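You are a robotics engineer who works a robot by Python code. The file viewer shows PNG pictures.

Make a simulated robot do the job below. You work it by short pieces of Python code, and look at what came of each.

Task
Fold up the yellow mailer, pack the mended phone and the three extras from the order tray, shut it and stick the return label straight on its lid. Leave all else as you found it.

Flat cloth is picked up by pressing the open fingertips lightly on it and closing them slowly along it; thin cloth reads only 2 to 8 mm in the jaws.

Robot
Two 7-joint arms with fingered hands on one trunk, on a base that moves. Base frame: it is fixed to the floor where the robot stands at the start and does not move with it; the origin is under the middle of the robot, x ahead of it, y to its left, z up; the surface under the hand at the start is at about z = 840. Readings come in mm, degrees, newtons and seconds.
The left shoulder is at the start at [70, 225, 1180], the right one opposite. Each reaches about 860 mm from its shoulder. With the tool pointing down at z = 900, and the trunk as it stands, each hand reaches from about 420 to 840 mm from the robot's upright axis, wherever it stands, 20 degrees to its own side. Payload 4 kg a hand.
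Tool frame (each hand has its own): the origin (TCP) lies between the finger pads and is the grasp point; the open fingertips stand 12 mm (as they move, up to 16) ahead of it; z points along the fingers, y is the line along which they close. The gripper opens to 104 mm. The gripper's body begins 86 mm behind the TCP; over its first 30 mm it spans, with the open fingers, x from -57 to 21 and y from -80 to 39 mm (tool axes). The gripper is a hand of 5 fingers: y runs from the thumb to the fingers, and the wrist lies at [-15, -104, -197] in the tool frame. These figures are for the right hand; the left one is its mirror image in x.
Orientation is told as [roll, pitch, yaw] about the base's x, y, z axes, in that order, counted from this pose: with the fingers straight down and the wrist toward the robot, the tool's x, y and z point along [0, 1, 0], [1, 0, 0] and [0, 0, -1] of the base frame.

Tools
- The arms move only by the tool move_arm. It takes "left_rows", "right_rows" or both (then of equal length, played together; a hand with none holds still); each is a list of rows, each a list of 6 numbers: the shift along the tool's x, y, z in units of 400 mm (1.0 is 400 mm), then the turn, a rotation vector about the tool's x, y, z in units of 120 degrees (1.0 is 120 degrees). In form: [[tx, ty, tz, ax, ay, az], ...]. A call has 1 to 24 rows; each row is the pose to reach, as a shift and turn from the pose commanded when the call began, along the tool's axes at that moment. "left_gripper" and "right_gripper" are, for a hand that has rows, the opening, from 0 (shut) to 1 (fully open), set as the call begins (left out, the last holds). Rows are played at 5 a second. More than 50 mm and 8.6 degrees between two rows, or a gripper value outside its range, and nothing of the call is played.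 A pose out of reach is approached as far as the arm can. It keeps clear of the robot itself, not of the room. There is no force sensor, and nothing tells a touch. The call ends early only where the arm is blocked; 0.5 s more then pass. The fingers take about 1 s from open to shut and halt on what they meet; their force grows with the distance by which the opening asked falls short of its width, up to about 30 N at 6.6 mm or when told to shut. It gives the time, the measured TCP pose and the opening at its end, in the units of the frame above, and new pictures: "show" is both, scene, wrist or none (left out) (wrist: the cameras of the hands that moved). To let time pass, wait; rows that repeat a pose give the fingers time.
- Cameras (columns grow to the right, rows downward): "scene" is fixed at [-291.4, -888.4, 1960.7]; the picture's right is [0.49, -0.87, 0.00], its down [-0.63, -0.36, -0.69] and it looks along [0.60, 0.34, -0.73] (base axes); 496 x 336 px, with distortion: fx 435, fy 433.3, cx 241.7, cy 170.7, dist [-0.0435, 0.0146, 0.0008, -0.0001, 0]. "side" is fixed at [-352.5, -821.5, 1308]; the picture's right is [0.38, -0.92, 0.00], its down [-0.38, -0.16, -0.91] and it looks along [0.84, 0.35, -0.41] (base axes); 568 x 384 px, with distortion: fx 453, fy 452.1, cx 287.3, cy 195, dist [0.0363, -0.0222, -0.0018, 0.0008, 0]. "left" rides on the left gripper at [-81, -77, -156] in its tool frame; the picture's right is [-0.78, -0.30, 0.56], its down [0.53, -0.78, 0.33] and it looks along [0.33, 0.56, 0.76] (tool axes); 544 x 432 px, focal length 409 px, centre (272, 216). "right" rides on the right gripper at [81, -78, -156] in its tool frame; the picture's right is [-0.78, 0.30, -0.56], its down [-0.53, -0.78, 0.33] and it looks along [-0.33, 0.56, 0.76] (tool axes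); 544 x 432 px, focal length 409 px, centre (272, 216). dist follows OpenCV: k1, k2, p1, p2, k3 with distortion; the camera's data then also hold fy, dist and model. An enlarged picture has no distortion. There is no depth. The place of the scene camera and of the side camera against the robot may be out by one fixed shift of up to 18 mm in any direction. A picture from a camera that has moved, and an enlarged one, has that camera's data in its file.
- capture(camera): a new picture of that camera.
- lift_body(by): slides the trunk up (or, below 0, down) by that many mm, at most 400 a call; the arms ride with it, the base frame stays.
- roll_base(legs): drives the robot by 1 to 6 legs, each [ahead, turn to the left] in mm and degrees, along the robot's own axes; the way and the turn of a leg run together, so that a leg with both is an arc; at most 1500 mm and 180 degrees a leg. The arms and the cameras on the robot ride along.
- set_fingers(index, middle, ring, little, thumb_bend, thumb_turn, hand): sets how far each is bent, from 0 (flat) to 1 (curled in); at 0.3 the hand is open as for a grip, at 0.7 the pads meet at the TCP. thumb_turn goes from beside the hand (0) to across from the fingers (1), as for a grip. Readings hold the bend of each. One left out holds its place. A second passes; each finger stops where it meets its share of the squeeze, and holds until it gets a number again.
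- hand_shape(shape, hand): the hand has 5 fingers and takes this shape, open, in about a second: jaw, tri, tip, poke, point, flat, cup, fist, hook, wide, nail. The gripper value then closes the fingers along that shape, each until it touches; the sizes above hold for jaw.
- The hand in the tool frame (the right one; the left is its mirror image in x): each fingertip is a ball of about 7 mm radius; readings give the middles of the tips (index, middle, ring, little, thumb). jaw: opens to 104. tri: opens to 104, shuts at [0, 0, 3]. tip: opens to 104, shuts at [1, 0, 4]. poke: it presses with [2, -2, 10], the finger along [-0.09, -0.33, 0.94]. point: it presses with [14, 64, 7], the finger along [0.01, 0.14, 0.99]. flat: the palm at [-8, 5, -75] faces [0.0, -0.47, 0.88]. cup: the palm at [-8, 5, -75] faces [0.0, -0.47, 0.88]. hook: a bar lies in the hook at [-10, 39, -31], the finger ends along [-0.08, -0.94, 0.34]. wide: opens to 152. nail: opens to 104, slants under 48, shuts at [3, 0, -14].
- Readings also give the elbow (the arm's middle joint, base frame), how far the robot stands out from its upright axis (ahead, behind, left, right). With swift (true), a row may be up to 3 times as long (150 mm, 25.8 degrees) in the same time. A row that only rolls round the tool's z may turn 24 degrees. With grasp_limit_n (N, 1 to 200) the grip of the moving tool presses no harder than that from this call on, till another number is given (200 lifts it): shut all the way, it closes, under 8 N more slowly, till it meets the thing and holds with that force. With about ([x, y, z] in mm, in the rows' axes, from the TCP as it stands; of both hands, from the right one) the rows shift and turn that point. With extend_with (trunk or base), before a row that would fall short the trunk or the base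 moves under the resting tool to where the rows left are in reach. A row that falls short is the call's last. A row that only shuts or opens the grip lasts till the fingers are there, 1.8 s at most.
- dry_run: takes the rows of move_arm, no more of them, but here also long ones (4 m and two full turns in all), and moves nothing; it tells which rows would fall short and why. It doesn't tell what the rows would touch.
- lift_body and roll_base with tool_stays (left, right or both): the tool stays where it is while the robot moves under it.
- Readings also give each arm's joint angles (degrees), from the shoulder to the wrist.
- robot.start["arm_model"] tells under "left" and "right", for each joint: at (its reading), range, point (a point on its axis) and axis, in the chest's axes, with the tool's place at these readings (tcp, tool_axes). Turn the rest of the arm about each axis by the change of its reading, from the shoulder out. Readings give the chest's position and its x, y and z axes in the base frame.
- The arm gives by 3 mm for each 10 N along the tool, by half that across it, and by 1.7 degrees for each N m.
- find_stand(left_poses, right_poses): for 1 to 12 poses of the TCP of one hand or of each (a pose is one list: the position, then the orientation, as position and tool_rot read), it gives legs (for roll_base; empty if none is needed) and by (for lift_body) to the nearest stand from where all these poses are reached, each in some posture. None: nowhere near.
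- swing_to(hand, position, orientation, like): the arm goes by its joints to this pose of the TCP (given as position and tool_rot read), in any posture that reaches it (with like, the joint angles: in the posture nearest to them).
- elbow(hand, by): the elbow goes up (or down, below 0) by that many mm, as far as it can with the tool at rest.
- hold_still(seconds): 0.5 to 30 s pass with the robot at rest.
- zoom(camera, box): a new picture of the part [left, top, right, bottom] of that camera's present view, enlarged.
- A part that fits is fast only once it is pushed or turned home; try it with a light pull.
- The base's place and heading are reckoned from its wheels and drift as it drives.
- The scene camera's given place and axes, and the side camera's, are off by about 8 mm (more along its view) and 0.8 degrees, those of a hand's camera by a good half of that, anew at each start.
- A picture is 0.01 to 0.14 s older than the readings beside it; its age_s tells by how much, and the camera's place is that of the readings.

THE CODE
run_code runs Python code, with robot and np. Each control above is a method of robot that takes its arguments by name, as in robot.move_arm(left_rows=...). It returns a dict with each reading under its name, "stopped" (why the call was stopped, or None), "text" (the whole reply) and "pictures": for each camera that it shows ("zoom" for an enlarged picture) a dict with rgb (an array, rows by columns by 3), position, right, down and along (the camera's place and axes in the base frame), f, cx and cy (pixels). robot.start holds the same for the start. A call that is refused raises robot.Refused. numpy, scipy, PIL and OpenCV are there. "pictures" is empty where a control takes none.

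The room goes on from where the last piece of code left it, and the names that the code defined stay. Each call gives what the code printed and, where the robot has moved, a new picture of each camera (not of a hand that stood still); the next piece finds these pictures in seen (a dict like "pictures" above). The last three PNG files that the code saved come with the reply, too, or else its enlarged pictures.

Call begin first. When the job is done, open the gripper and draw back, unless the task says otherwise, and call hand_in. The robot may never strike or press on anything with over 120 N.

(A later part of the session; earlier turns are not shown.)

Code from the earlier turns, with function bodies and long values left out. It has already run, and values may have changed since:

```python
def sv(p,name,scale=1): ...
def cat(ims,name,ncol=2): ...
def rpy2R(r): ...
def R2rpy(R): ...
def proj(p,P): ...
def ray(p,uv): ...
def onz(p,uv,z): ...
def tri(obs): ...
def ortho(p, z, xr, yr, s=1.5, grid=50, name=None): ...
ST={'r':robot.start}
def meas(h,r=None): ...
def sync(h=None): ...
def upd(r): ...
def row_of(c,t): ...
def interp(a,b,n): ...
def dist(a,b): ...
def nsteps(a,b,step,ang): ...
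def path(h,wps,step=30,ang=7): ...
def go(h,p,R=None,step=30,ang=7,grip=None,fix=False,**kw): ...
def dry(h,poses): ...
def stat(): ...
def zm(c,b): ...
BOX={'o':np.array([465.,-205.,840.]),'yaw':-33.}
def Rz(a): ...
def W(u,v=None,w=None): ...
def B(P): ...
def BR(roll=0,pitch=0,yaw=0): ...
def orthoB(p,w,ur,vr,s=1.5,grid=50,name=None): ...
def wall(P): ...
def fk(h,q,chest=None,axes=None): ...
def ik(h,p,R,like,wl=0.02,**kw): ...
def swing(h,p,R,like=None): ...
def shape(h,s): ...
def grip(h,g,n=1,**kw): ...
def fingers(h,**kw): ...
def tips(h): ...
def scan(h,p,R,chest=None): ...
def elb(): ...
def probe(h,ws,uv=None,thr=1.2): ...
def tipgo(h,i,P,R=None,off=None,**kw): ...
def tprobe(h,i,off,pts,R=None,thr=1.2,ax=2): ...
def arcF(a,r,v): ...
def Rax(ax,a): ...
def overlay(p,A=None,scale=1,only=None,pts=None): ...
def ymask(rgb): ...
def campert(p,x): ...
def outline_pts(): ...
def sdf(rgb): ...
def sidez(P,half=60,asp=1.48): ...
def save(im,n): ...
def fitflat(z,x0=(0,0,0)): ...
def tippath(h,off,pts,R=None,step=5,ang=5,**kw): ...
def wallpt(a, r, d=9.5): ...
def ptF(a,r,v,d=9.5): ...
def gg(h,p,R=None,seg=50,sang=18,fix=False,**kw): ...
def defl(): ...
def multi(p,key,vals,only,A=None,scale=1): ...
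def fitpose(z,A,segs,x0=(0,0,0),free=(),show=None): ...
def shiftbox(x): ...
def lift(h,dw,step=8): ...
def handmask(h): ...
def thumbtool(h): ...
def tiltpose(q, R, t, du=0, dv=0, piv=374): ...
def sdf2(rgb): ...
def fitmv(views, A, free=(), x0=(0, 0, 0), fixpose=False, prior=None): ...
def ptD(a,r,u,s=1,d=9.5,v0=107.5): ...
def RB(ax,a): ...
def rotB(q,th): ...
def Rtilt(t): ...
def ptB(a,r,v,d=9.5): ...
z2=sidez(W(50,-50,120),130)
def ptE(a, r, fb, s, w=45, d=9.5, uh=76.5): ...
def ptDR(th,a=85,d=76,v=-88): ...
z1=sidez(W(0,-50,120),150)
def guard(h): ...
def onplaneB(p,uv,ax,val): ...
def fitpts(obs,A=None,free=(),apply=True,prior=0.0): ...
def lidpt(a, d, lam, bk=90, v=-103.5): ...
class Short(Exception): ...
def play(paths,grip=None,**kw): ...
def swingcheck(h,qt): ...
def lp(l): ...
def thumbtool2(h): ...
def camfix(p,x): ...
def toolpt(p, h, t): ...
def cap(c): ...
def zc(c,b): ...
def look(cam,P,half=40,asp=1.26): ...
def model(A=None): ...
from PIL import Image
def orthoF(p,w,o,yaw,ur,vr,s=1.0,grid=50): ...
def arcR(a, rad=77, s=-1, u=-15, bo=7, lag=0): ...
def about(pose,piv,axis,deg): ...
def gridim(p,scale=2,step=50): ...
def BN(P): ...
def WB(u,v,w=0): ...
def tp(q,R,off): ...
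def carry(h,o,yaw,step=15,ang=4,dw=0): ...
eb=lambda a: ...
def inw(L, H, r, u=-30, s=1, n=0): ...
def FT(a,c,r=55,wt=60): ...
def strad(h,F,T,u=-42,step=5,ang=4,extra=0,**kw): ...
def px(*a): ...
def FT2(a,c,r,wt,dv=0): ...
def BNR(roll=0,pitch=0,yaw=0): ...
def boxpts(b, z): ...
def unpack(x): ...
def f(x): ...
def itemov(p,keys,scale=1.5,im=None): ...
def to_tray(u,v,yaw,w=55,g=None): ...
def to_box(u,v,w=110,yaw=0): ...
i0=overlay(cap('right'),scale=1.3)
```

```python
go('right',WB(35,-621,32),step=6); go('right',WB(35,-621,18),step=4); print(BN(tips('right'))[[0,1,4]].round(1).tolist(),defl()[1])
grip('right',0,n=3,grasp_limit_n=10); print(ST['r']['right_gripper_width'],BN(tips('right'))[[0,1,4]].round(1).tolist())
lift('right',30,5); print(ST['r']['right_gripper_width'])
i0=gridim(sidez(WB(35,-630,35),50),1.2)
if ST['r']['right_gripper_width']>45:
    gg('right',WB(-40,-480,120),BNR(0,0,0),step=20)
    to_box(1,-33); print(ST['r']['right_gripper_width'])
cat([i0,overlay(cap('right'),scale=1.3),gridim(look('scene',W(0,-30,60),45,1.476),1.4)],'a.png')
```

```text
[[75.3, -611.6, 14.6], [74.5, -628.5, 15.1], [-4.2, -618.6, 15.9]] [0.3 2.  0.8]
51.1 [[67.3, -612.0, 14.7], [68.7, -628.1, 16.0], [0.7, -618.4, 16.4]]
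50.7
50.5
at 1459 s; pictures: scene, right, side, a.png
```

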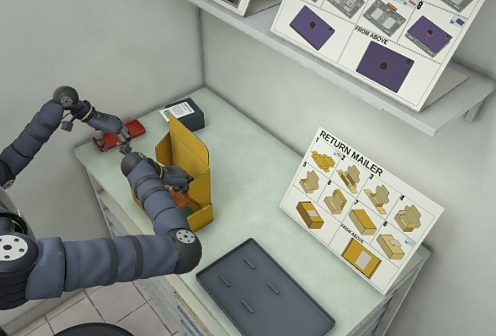

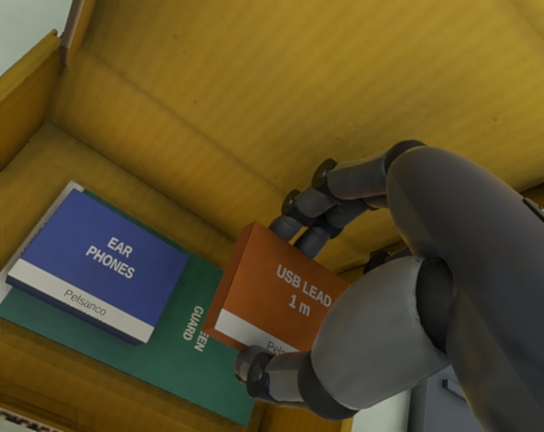

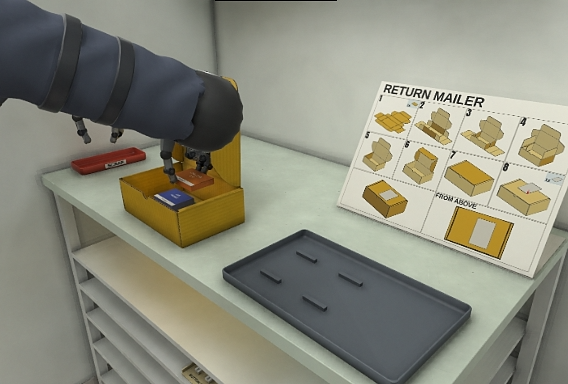

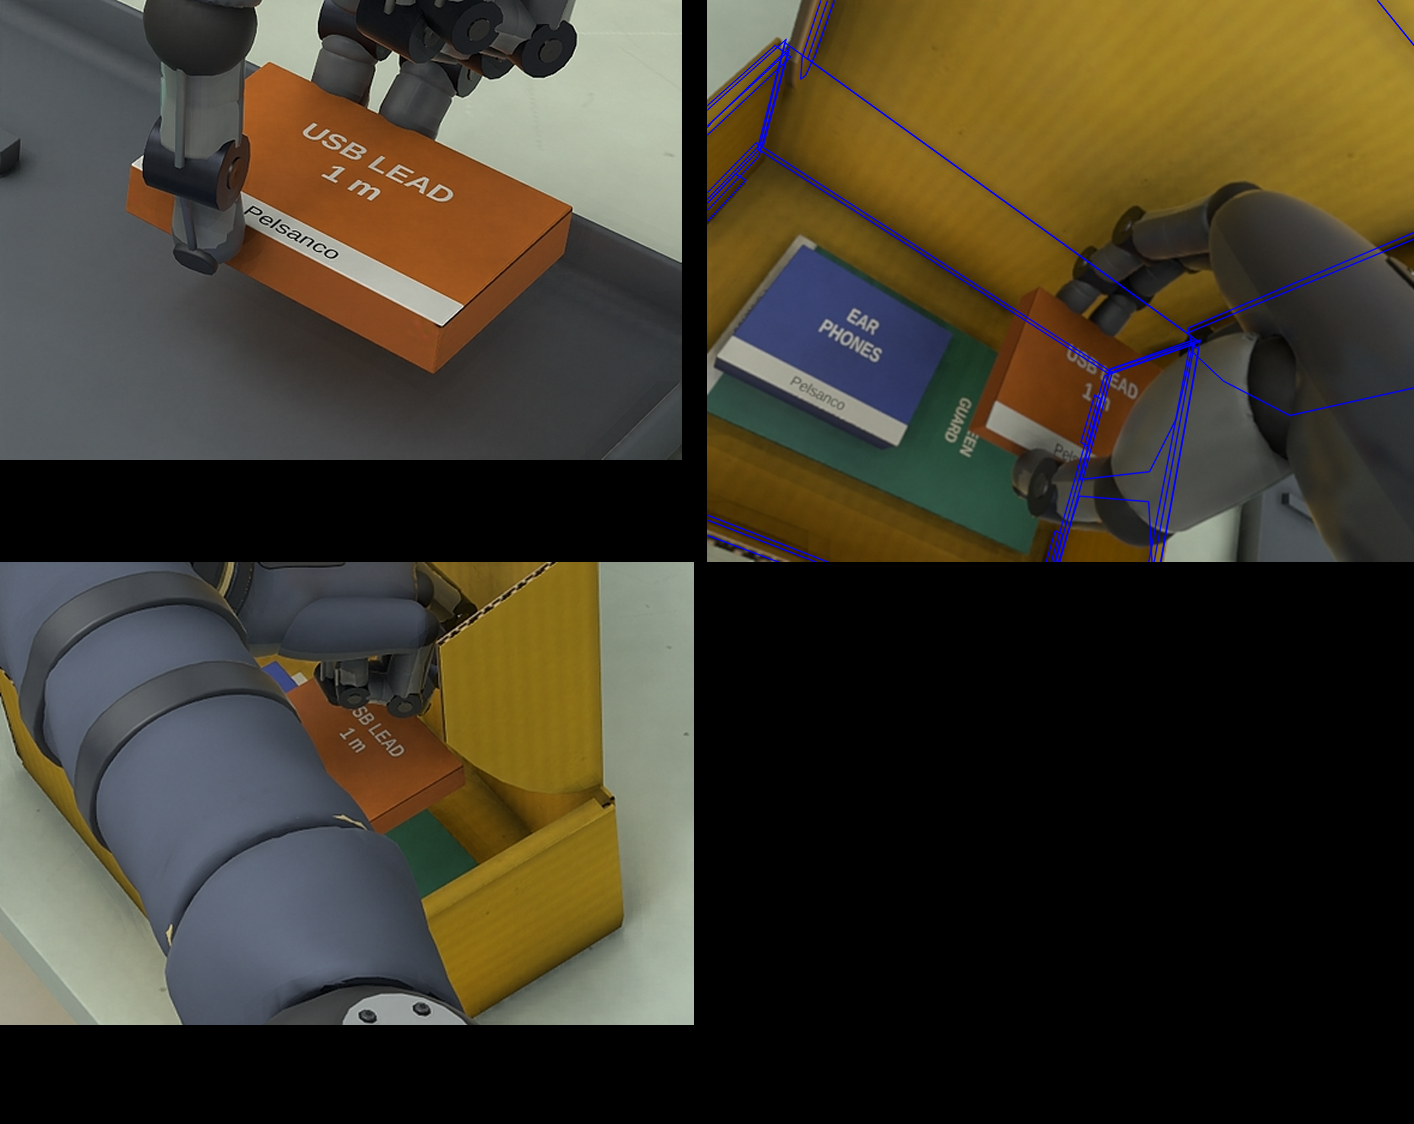

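```python
go('right',W(1,-33,55),step=12); go('right',W(1,-33,40),step=5,fix=True); go('right',W(1,-33,30.5),step=2); print(defl()[1])
grip('right',0.64,n=3,grasp_limit_n=200)
go('right',W(1,-31,58),step=6); go('right',W(-2,-15,115),step=20)
sync('right'); gg('right',W(-65,-15,135),BR(0,0,0)); gg('right',W(-80,-120,160),BR(0,0,40),fix=True)
pr=cap('right'); pl=cap('left')
cat([overlay(pr,scale=1.5),overlay(pl,scale=1.5)],'a.png'); stat()
Image.fromarray(orthoB(pr,30,(-100,100),(-140,140),3,25)).save('b.png')
```

```text
[-0.3 -0.8  0.3]
left [429.3, -23.8, 981.5] [0.0, 0.0, -58.0] w 41.1 j [7.8, 26.4, 9.8, 116.9, 48.7, -93.1, -24.7] elb [152.1, 181.5, 1011.6] err [-1.1  1.7  1.5]
right [277.9, -341.9, 1000.6] [-0.1, -0.2, 17.4] w 65.5 j [72.2, 44.5, -91.0, 124.9, 44.1, -59.8, 49.8] elb [5.3, -638.9, 1219.6] err [ 0.8 -1.2  0.6]
base [-112.1, -111.8, -22.2] chest [-111.4, -116.4, 1300.4] t 1473.6
at 1474 s; pictures: scene, right, side, a.png, b.png
```

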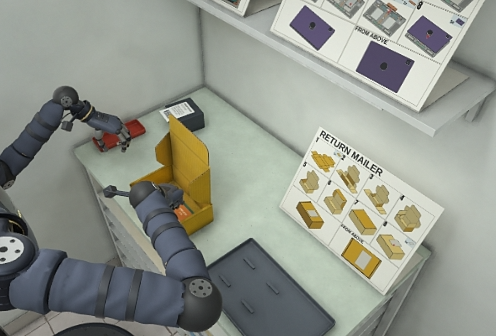

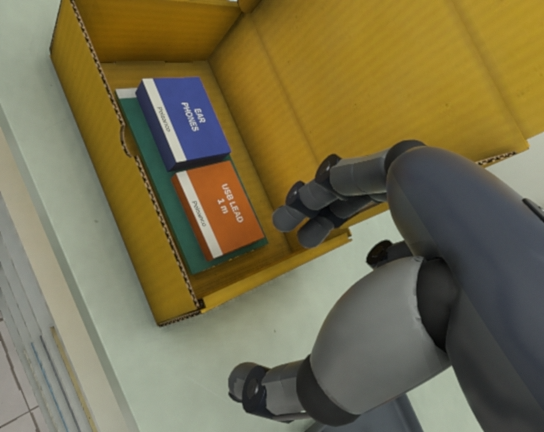

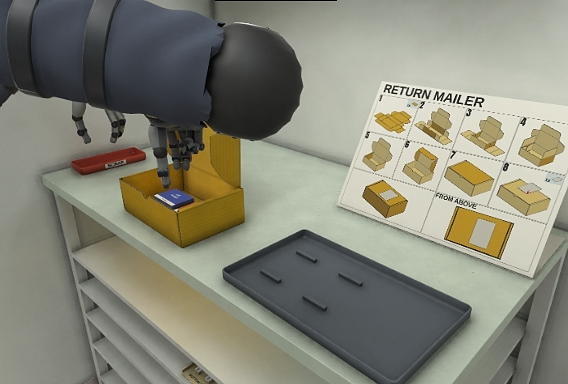

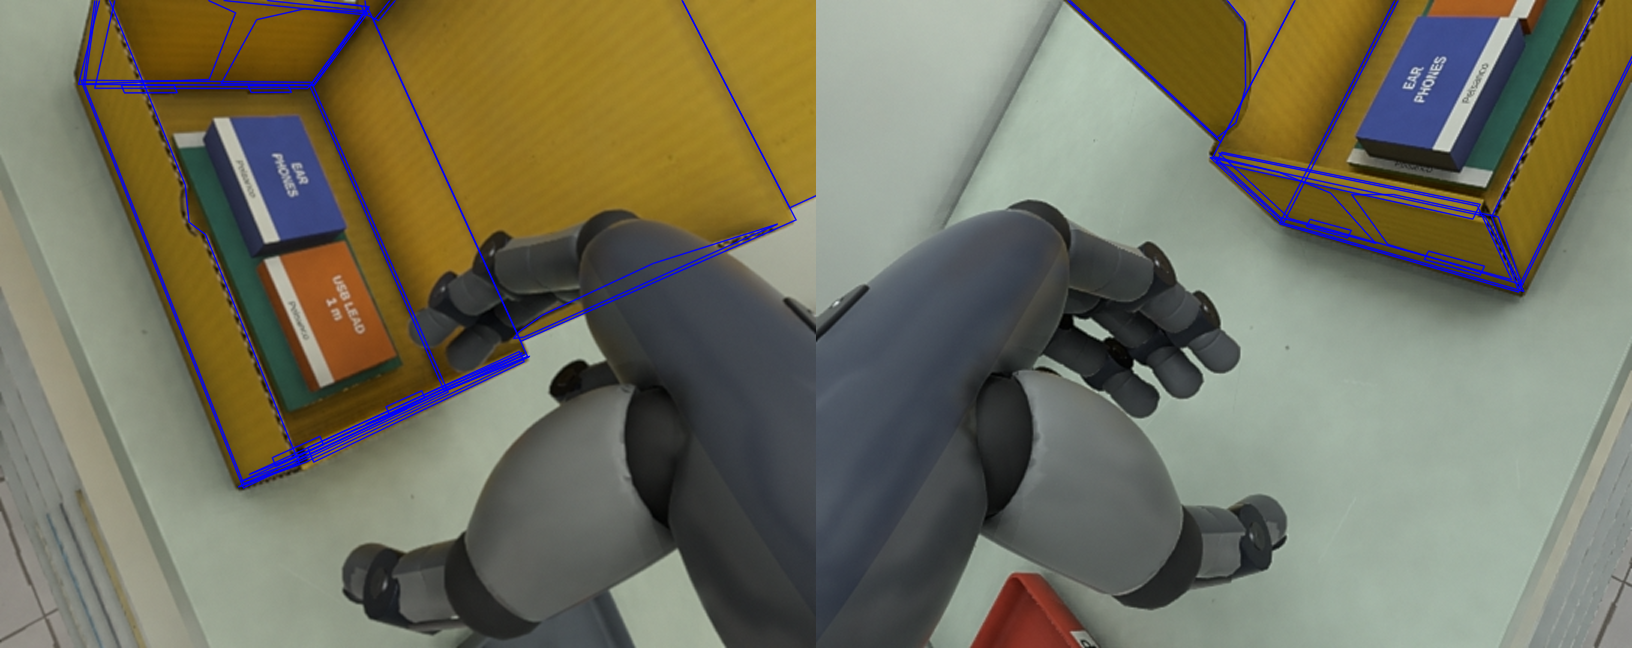

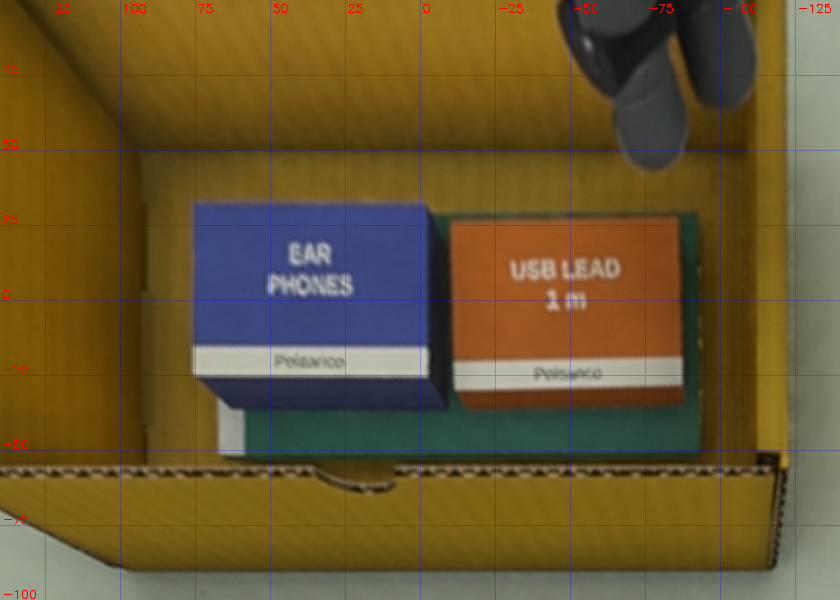

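```python
sync('left'); grip('left',1,n=2); JL=np.array(ST['r']['left_fingertips'][1]); print(ST['r']['left_fingertips'])
Rh=BR(0,-30,-90)
pp,_=tp((-35,150,125),Rh,JL); gg('left',pp,Rh)
pp,_=tp((-35,119,98),Rh,JL); gg('left',pp,Rh,step=10,fix=True); print(B(tips('left')).round(1),elb())
for w in (91,88,85.5):
    tippath('left',JL,[(-35,119,w)],Rh,step=2); print(w,defl()[0],B(tips('left'))[:3].round(1).tolist())
shape('right','jaw'); JR=np.array(ST['r']['right_fingertips'][1]); print(JR)
def lidp(phi,r,v=0,n=8.5):
    f=np.radians(phi); return (77-r*np.sin(f)+n*np.cos(f),v,79.5+r*np.cos(f)+n*np.sin(f))
for phi,pt,yw in ((-8,0,0),(-8,-10,10),(30,-10,0),(60,-15,0),(89,-20,0)):
    p,R=tp(lidp(phi,203),BR(0,pt,yw),JR); q,e=ik('right',p,R,ST['r']['right_joint angles']); print(phi,q.round(),round(e,1),BN(fk('right',q)[2][3]).round())
cat([overlay(cap('left'),scale=1.4),overlay(sidez(W(40,0,170),110),scale=1.4)],'a.png')
```

```text
[[-6.3, 58.1, 3.3], [10.9, 59.5, 4.3], [26.5, 59.1, -0.4], [43.3, 57.2, -18.7], [0.5, -60.7, 0.9]]
[[-51.7 121.7  97.3]
 [-35.2 120.   96.8]
 [-19.6 122.8 100.7]
 [ -2.9 133.7 115.7]
 [-46.1 225.9  39.8]] 174
91 [-0.7  0.5 -2.4] [[-52.4, 121.2, 89.2], [-35.9, 119.5, 88.6], [-20.3, 122.1, 92.5]]
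88 [-0.3  0.3 -0.9] [[-52.1, 121.0, 87.6], [-35.6, 119.2, 87.1], [-20.0, 121.9, 91.0]]
85.5 [-1.8  1.7  0.5] [[-53.3, 122.7, 87.0], [-36.8, 120.4, 86.6], [-21.2, 123.7, 90.2]]
[-11.8  57.7   3.6]
-8 [ 86.   7. -82.  86.  50. -89.  78.] 0.0 [-145. -401.  444.]
-8 [ 82.  14. -83.  98.  38. -82.  75.] 0.0 [-152. -440.  421.]
30 [  76.    6.  -85.  116.   31. -110.   96.] 0.0 [-154. -398.  382.]
60 [  78.   -1. -107.  123.   28. -113.  121.] 0.0 [-152. -356.  389.]
89 [  43.    5. -105.  114.  -16. -112.   99.] 0.0 [-254. -387.  215.]
at 1491 s; pictures: scene, right, left, side, a.png
```

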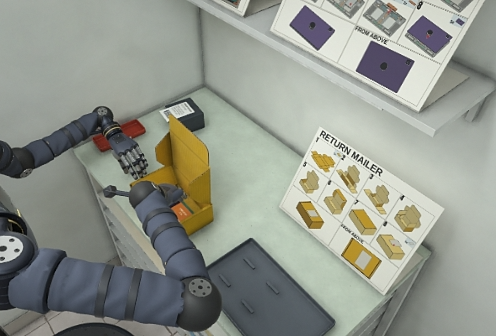

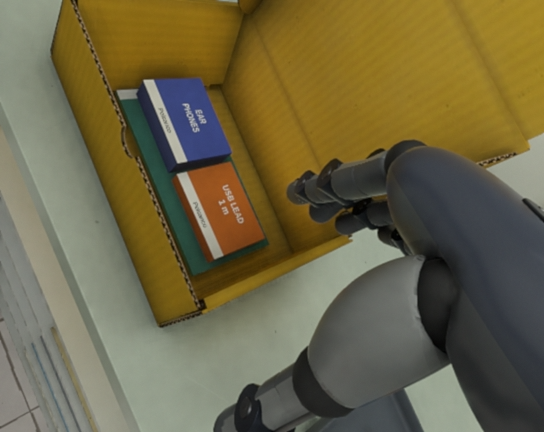

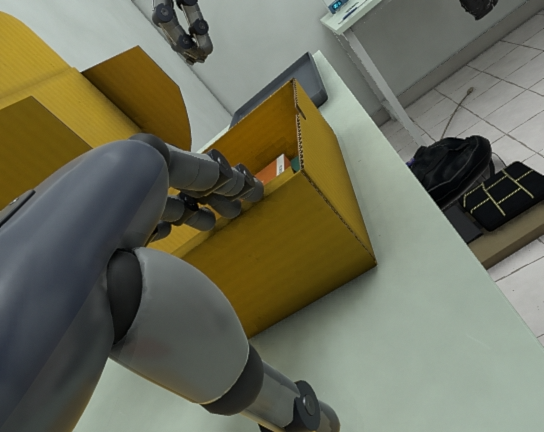

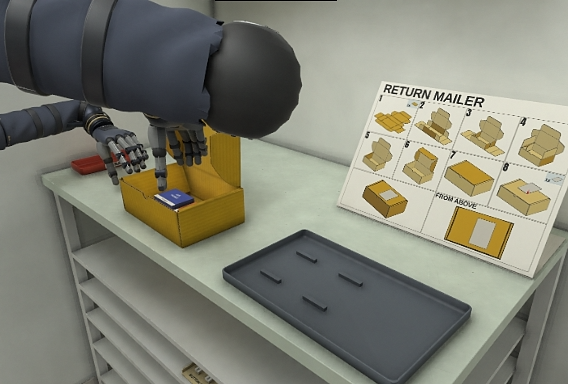

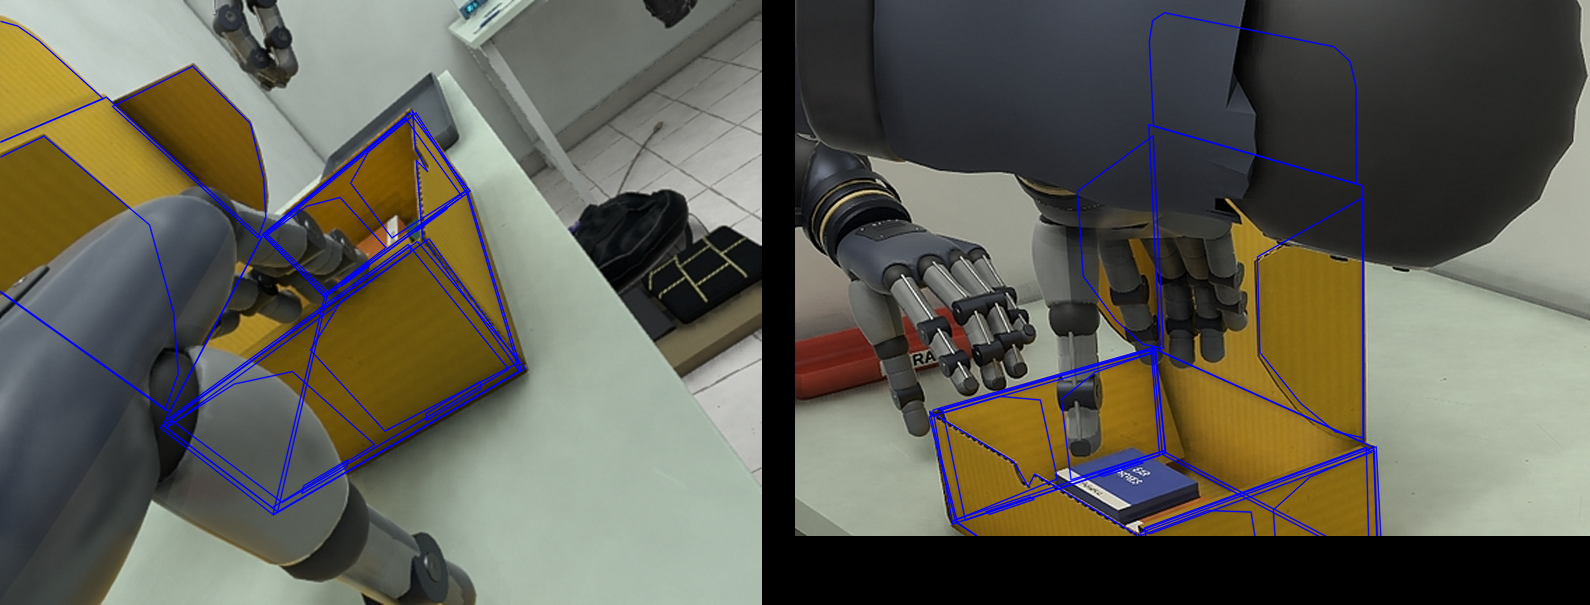

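```python
i0=look('right',W(0,95,40),100)['rgb']; i1=sidez(W(-20,100,50),40)['rgb']
tippath('left',JL,[(-35,119,95),(-35,122,115)],Rh,step=5)
pr=cap('right'); z=look('right',W(0,95,40),100)
cat([i0,i1,overlay(z,only=['L','L3','F','base']),overlay(sidez(W(-20,100,50),40),only=['L','L3','F'])],'a.png')
```

```text
at 1496 s; pictures: scene, left, side, a.png
```

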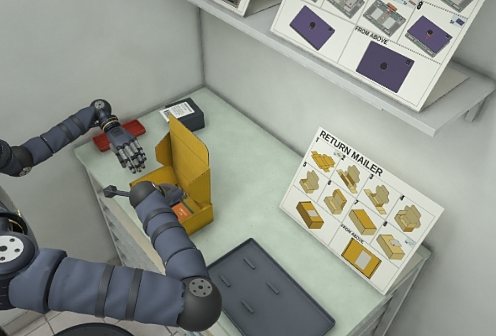

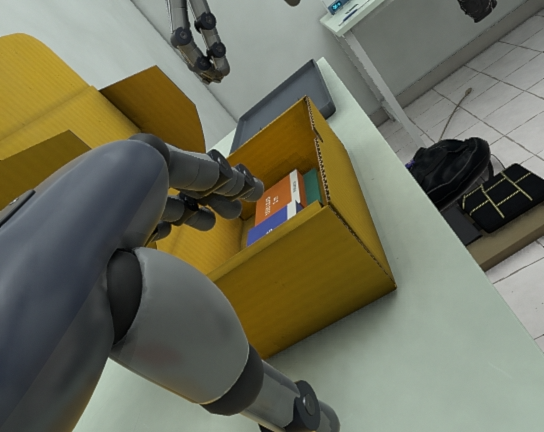

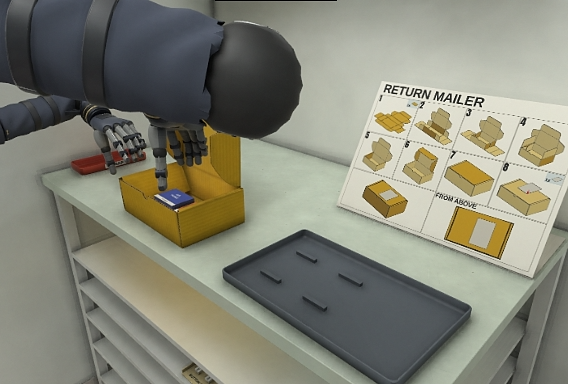

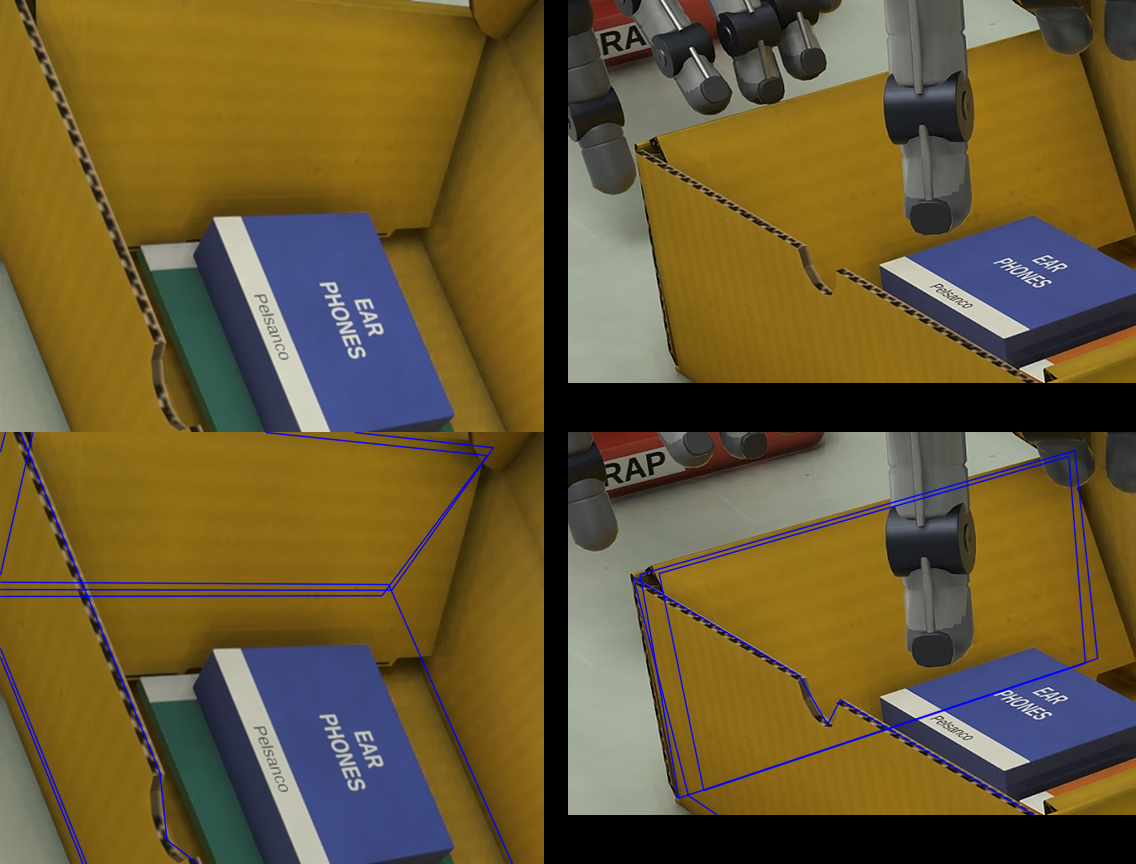

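```python
sync('left')
strad('left',(84,112),(150,100),step=10,ang=6); guard('left')
strad('left',(76,80),(140,78),step=8)
strad('left',(79,58),(134,56),step=5)
ims=[look('right',W(0,95,40),100)['rgb']]
for F,T in (((86,50),(128,48)),((92,42),(127,40)),((95,32),(127,30))):
    strad('left',F,T,step=3)
ims+=[look('right',W(0,95,40),100)['rgb']]
cat(ims,'a.png')
```

```text
pitch -10 g 0.5 F [-30.  84. 112.] T [-42. 150. 101.] want [ 84. 112.] [150. 100.] defl [ 0.6 -0.6  1.2]
pitch -2 g 0.47 F [-31.  77.  81.] T [-42. 140.  80.] want [76. 80.] [140.  78.] defl [ 0.5 -0.3  2. ]
pitch -2 g 0.38 F [-31.  79.  58.] T [-42. 133.  57.] want [79. 58.] [134.  56.] defl [ 0.5 -0.5  1.7]
pitch -3 g 0.26 F [-31.  85.  52.] T [-43. 123.  52.] want [86. 50.] [128.  48.] defl [ 0.1 -1.7  3. ]
pitch -3 g 0.19 F [-30.  91.  46.] T [-42. 114.  47.] want [92. 42.] [127.  40.] defl [ 0.7 -3.2  3.1]
pitch -4 g 0.16 F [-31.  93.  33.] T [-41. 127.  31.] want [95. 32.] [127.  30.] defl [ 0.6 -1.4  1.7]
at 1506 s; pictures: scene, left, side, a.png
```

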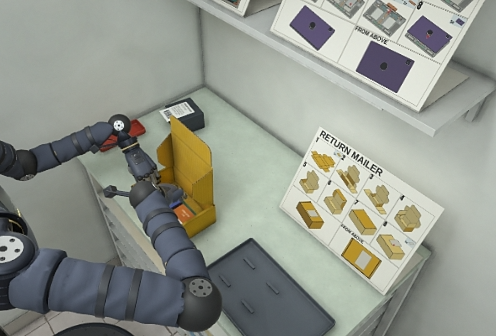

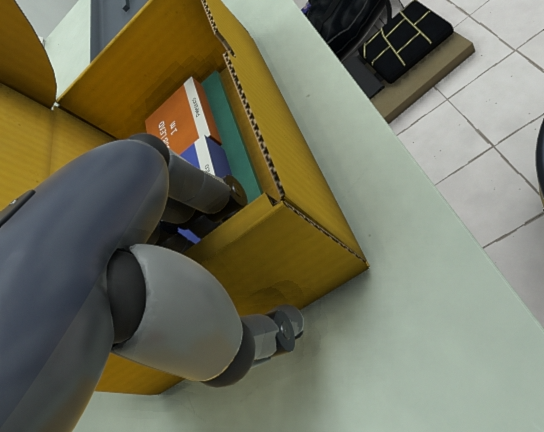

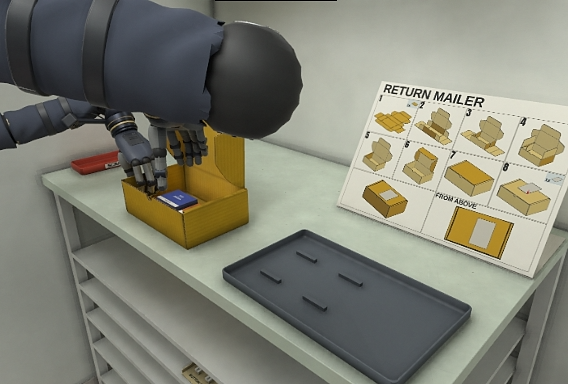

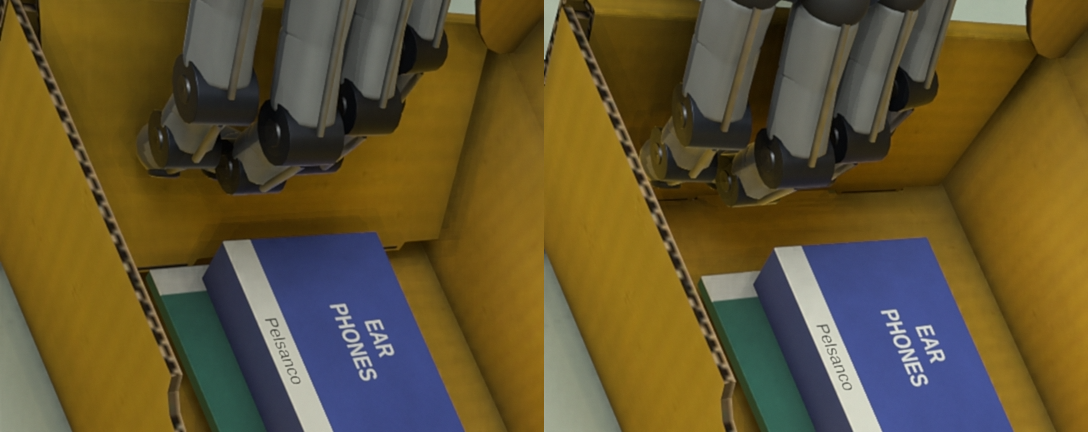

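```python
pl=cap('left')
fitpts([(pl,(-78,120,1),(368,267)),(pl,('F',5),(283,199)),(pl,('F',4),(226,56))],free=('F',))
def tabz(cam='right',sg=1):
    z=look(cam,W(40,sg*111,4),24); return np.clip(z['rgb'].astype(float)*1.8,0,255).astype(np.uint8)
ims=[tabz()]
sync('left'); grip('left',0.28,n=2)
go('left',W(-40,116,30),BR(0,-3,-90),step=3,fix=True)
grip('left',0,n=3,grasp_limit_n=28); print(ST['r']['left_gripper_width'],defl()[0])
ims+=[tabz()]
go('left',W(-40,116,28),BR(0,4,-90),ang=1.5); print(ST['r']['left_gripper_width'],defl()[0])
upd(robot.hold_still(seconds=6))
ims+=[tabz(),sidez(W(-70,116,75),14)['rgb']]
cat(ims,'a.png')
```

```text
fit [ 0.9 -9.4  1.1 86.3] res [[0.5, 1.1], [-0.3, -0.5], [-0.8, -0.9]]
14.4 [-0.5 -0.1 -0.9]
12.5 [-1.2  0.3  1.3]
at 1517 s; pictures: scene, left, side, a.png
```

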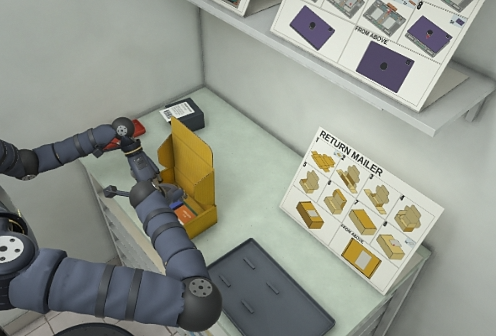

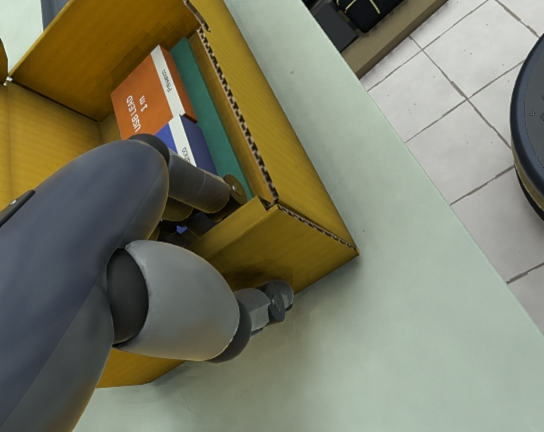

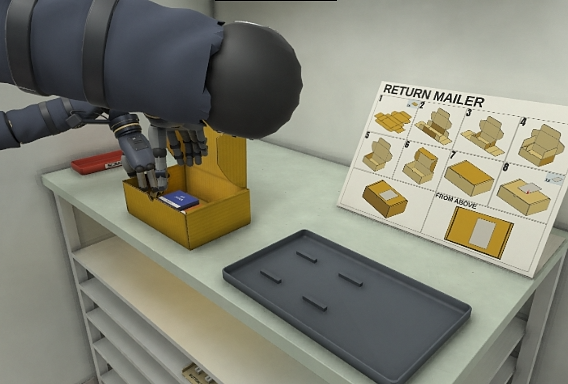

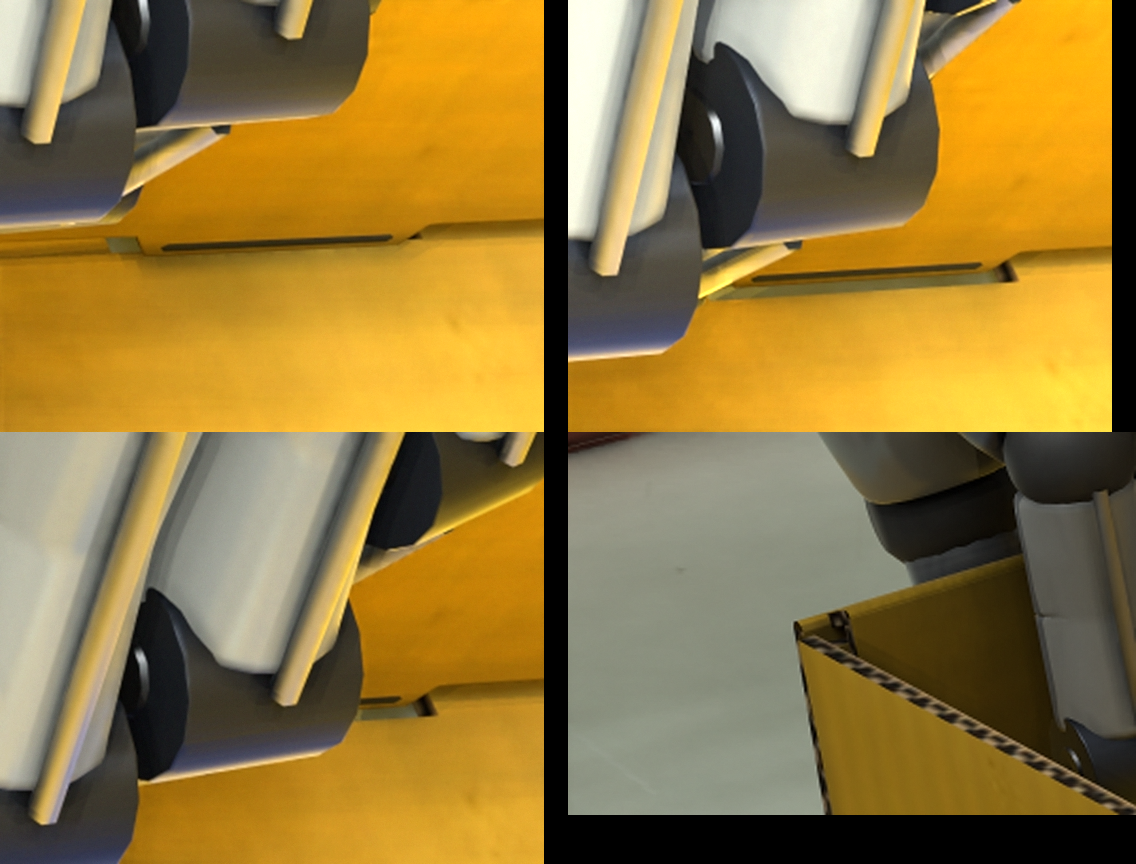

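```python
def tabz2(cam='right',sg=1,u=52):
    z=look(cam,W(u,sg*111,4),14); return np.clip(z['rgb'].astype(float)*1.8,0,255).astype(np.uint8)
ims=[tabz2()]
go('left',W(-40,116,28),BR(0,0,-90),ang=2)
for w in (24,20.5):
    go('left',W(-40,116,w),BR(0,0,-90),step=2); print(ST['r']['left_gripper_width'],defl()[0],B(tips('left'))[[0,1,2,4]].round(1).tolist()); ims+=[tabz2()]
ims+=[sidez(W(-70,116,75),10)['rgb']]
cat(ims,'a.png')
```

```text
10.9 [0.3 1.9 4.1] [[-46.9, 102.6, 24.7], [-29.3, 102.7, 26.1], [-12.6, 102.7, 28.6], [-40.2, 121.1, 25.7]]
11.2 [ 0.1 -0.9  6.8] [[-47.1, 99.9, 23.9], [-29.6, 99.9, 25.4], [-12.9, 99.8, 28.0], [-40.4, 118.3, 24.9]]
at 1519 s; pictures: scene, left, side, a.png
```

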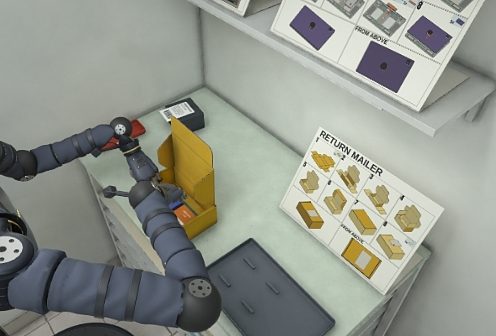

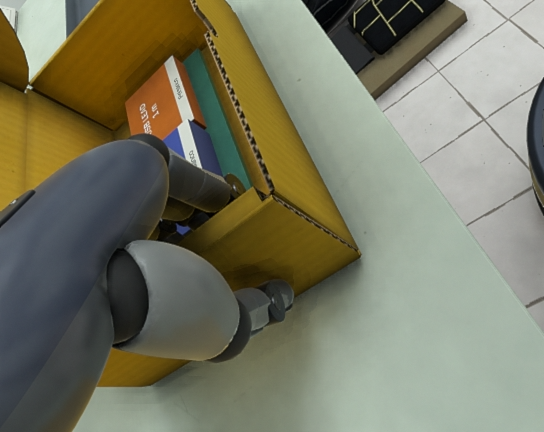

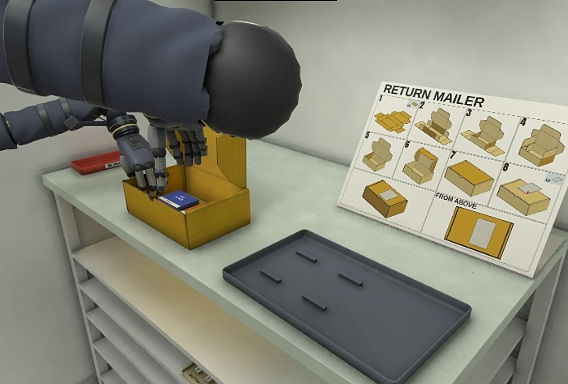

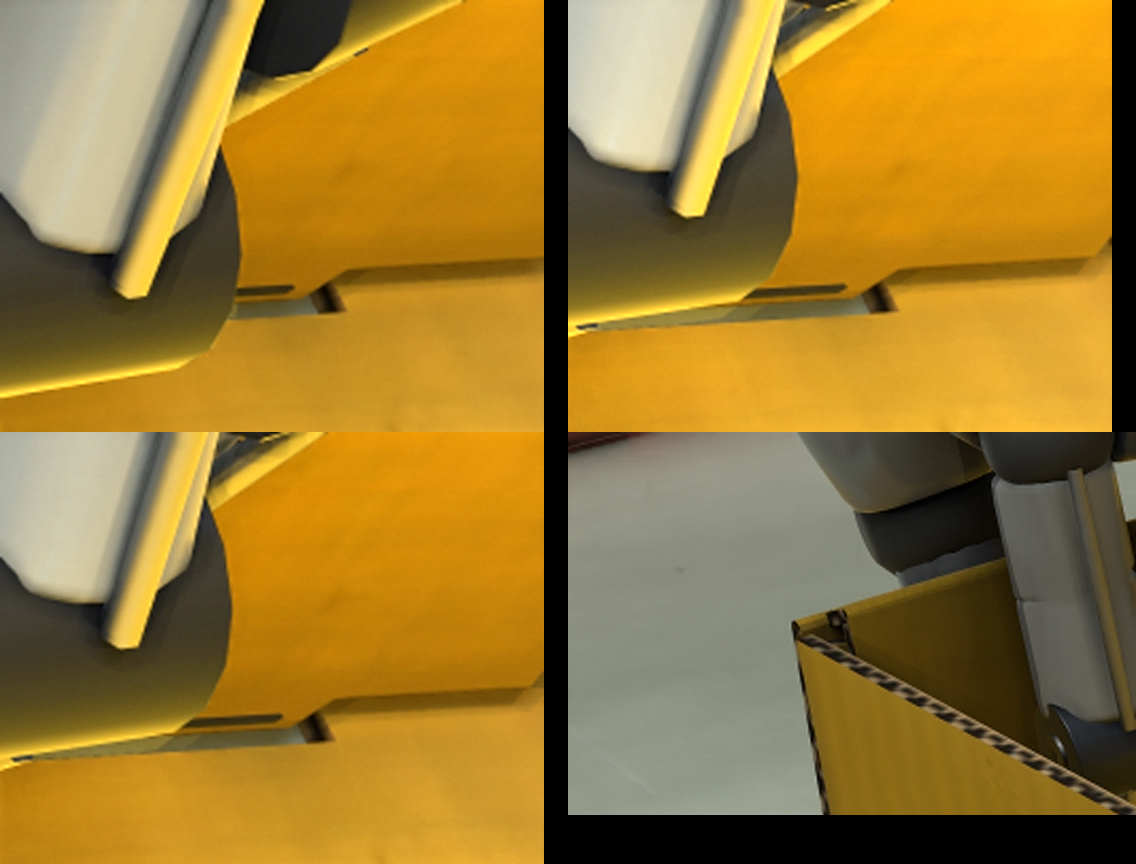

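```python
import inspect
names=['meas','sync','upd','stat','go','gg','play','path','lift','grip','shape','fingers','tips','tipgo','tippath','tp','defl','swing','scan','wall','elb','guard','strad','about','lidp','W','B','BR','BN','WB','BNR','shiftbox','cap','look','sidez','gridim','overlay','multi','model','fitpts','px','tri','onz','proj','orthoB','tabz','tabz2','cat','ik','fk']
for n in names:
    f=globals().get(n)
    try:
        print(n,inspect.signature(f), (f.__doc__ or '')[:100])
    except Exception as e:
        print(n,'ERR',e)
print(BOX)
stat()
```

```text
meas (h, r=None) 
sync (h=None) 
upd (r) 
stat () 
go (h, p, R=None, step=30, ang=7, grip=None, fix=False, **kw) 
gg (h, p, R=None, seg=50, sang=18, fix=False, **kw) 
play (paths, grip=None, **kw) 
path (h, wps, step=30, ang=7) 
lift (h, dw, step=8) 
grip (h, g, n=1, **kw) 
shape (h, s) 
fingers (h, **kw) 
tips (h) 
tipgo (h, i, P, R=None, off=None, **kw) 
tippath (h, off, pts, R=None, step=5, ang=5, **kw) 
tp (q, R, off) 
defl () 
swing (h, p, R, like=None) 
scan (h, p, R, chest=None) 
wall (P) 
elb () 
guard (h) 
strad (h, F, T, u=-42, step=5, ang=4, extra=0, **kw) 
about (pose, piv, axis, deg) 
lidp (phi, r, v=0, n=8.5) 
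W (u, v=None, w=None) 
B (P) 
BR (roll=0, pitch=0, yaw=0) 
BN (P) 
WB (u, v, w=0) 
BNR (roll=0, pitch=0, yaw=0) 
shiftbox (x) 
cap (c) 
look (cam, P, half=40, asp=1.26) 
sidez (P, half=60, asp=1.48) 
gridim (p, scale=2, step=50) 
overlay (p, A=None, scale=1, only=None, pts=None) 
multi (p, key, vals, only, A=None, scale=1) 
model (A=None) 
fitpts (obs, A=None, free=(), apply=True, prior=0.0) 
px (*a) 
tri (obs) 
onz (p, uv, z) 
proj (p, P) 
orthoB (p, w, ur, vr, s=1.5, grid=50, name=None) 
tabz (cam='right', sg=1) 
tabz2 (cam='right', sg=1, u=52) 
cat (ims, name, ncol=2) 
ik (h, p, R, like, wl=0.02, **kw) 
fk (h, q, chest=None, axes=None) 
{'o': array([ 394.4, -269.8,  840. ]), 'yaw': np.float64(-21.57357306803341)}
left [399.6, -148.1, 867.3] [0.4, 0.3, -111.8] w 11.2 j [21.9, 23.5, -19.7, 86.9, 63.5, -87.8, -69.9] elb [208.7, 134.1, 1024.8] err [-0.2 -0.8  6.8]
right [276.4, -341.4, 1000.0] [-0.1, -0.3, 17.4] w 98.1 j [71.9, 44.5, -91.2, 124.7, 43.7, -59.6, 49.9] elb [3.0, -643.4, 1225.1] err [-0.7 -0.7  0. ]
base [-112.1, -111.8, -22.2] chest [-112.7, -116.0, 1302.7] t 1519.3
at 1519 s; pictures: none, as the robot has not moved
```

```python
ps=cap('scene'); pd=cap('side'); pr=cap('right'); pl=cap('left')
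print(type(ps), ps.keys() if isinstance(ps,dict) else None)
z1=look('scene',W(0,0,80),230)
z2=sidez(W(0,0,90),230)
cat([overlay(z1),overlay(z2),overlay(pr),overlay(pl)],'a.png',2)
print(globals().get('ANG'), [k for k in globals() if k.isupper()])
```

```text
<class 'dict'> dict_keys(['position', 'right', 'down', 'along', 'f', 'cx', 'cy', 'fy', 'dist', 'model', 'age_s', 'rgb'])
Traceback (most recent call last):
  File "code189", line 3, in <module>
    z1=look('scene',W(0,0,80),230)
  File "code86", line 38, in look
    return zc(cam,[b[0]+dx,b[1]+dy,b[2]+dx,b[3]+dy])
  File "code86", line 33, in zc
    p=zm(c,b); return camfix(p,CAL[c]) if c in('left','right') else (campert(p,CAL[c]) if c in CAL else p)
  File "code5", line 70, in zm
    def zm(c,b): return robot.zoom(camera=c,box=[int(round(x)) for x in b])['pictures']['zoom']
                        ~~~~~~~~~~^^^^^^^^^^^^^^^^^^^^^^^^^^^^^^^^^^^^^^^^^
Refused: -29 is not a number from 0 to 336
at 1519 s; pictures: none, as the robot has not moved
```

```python
z1=look('scene',W(0,0,80),110)
z2=sidez(W(0,0,90),120)
cat([overlay(z1),overlay(z2),overlay(pr),overlay(pl)],'a.png',2)
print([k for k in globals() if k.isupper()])
```

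```text
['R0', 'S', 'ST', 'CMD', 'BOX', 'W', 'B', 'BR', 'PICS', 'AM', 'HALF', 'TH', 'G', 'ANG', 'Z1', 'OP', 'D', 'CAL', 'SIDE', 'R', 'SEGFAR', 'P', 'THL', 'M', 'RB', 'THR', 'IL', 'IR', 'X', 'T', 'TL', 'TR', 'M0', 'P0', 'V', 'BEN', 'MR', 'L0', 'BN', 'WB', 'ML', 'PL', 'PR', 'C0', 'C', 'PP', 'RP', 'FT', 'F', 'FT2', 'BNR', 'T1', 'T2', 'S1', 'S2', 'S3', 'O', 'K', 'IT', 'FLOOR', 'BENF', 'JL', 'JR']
at 1519 s; pictures: a.png
```

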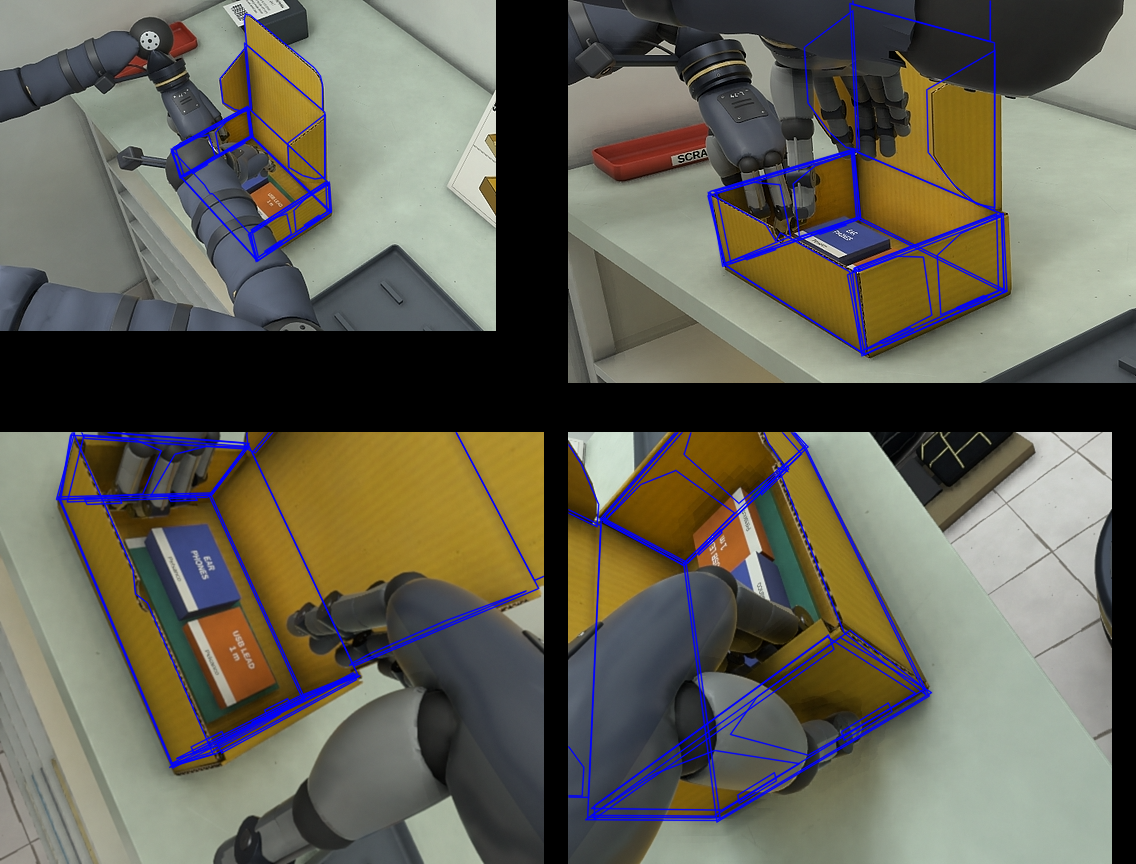

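```python
for i in range(3):
    upd(robot.hold_still(seconds=30))
stat()
a=tabz('right',1)
print(type(a))
```

```text
left [399.8, -148.4, 867.1] [0.5, 0.2, -111.8] w 11.1 j [22.0, 23.4, -19.8, 86.8, 63.5, -87.8, -70.0] elb [206.9, 129.7, 1025.8] err [-0.  -1.1  6.6]
right [276.5, -340.7, 1000.2] [-0.1, -0.3, 17.4] w 98.1 j [71.9, 44.5, -91.1, 124.8, 43.8, -59.6, 49.9] elb [3.0, -643.4, 1225.1] err [-0.6  0.   0.2]
base [-112.1, -111.8, -22.2] chest [-112.7, -116.0, 1302.6] t 1609.3
<class 'numpy.ndarray'>
at 1609 s; pictures: scene, side, 1815_zoom.png
```

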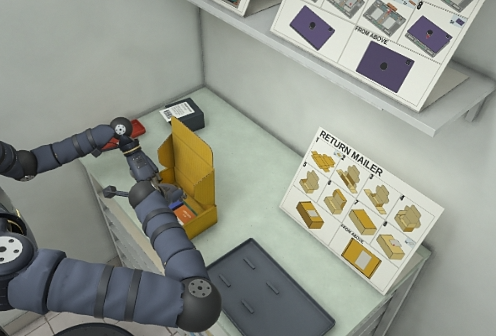

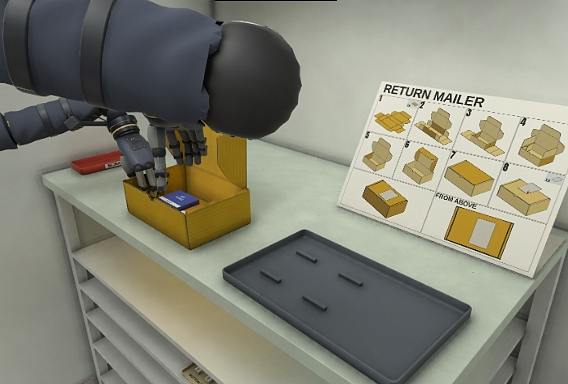

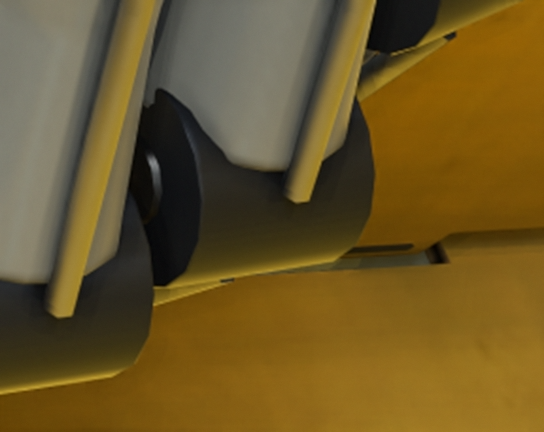

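```python
a=zm('side',[350,125,450,195])['rgb']; b=zm('side',[440,140,560,225])['rgb']; c=zm('side',[345,170,450,240])['rgb']; d=zm('side',[420,190,540,270])['rgb']
cat([a,b,c,d],'a.png',2)
```

```text
at 1609 s; pictures: a.png
```

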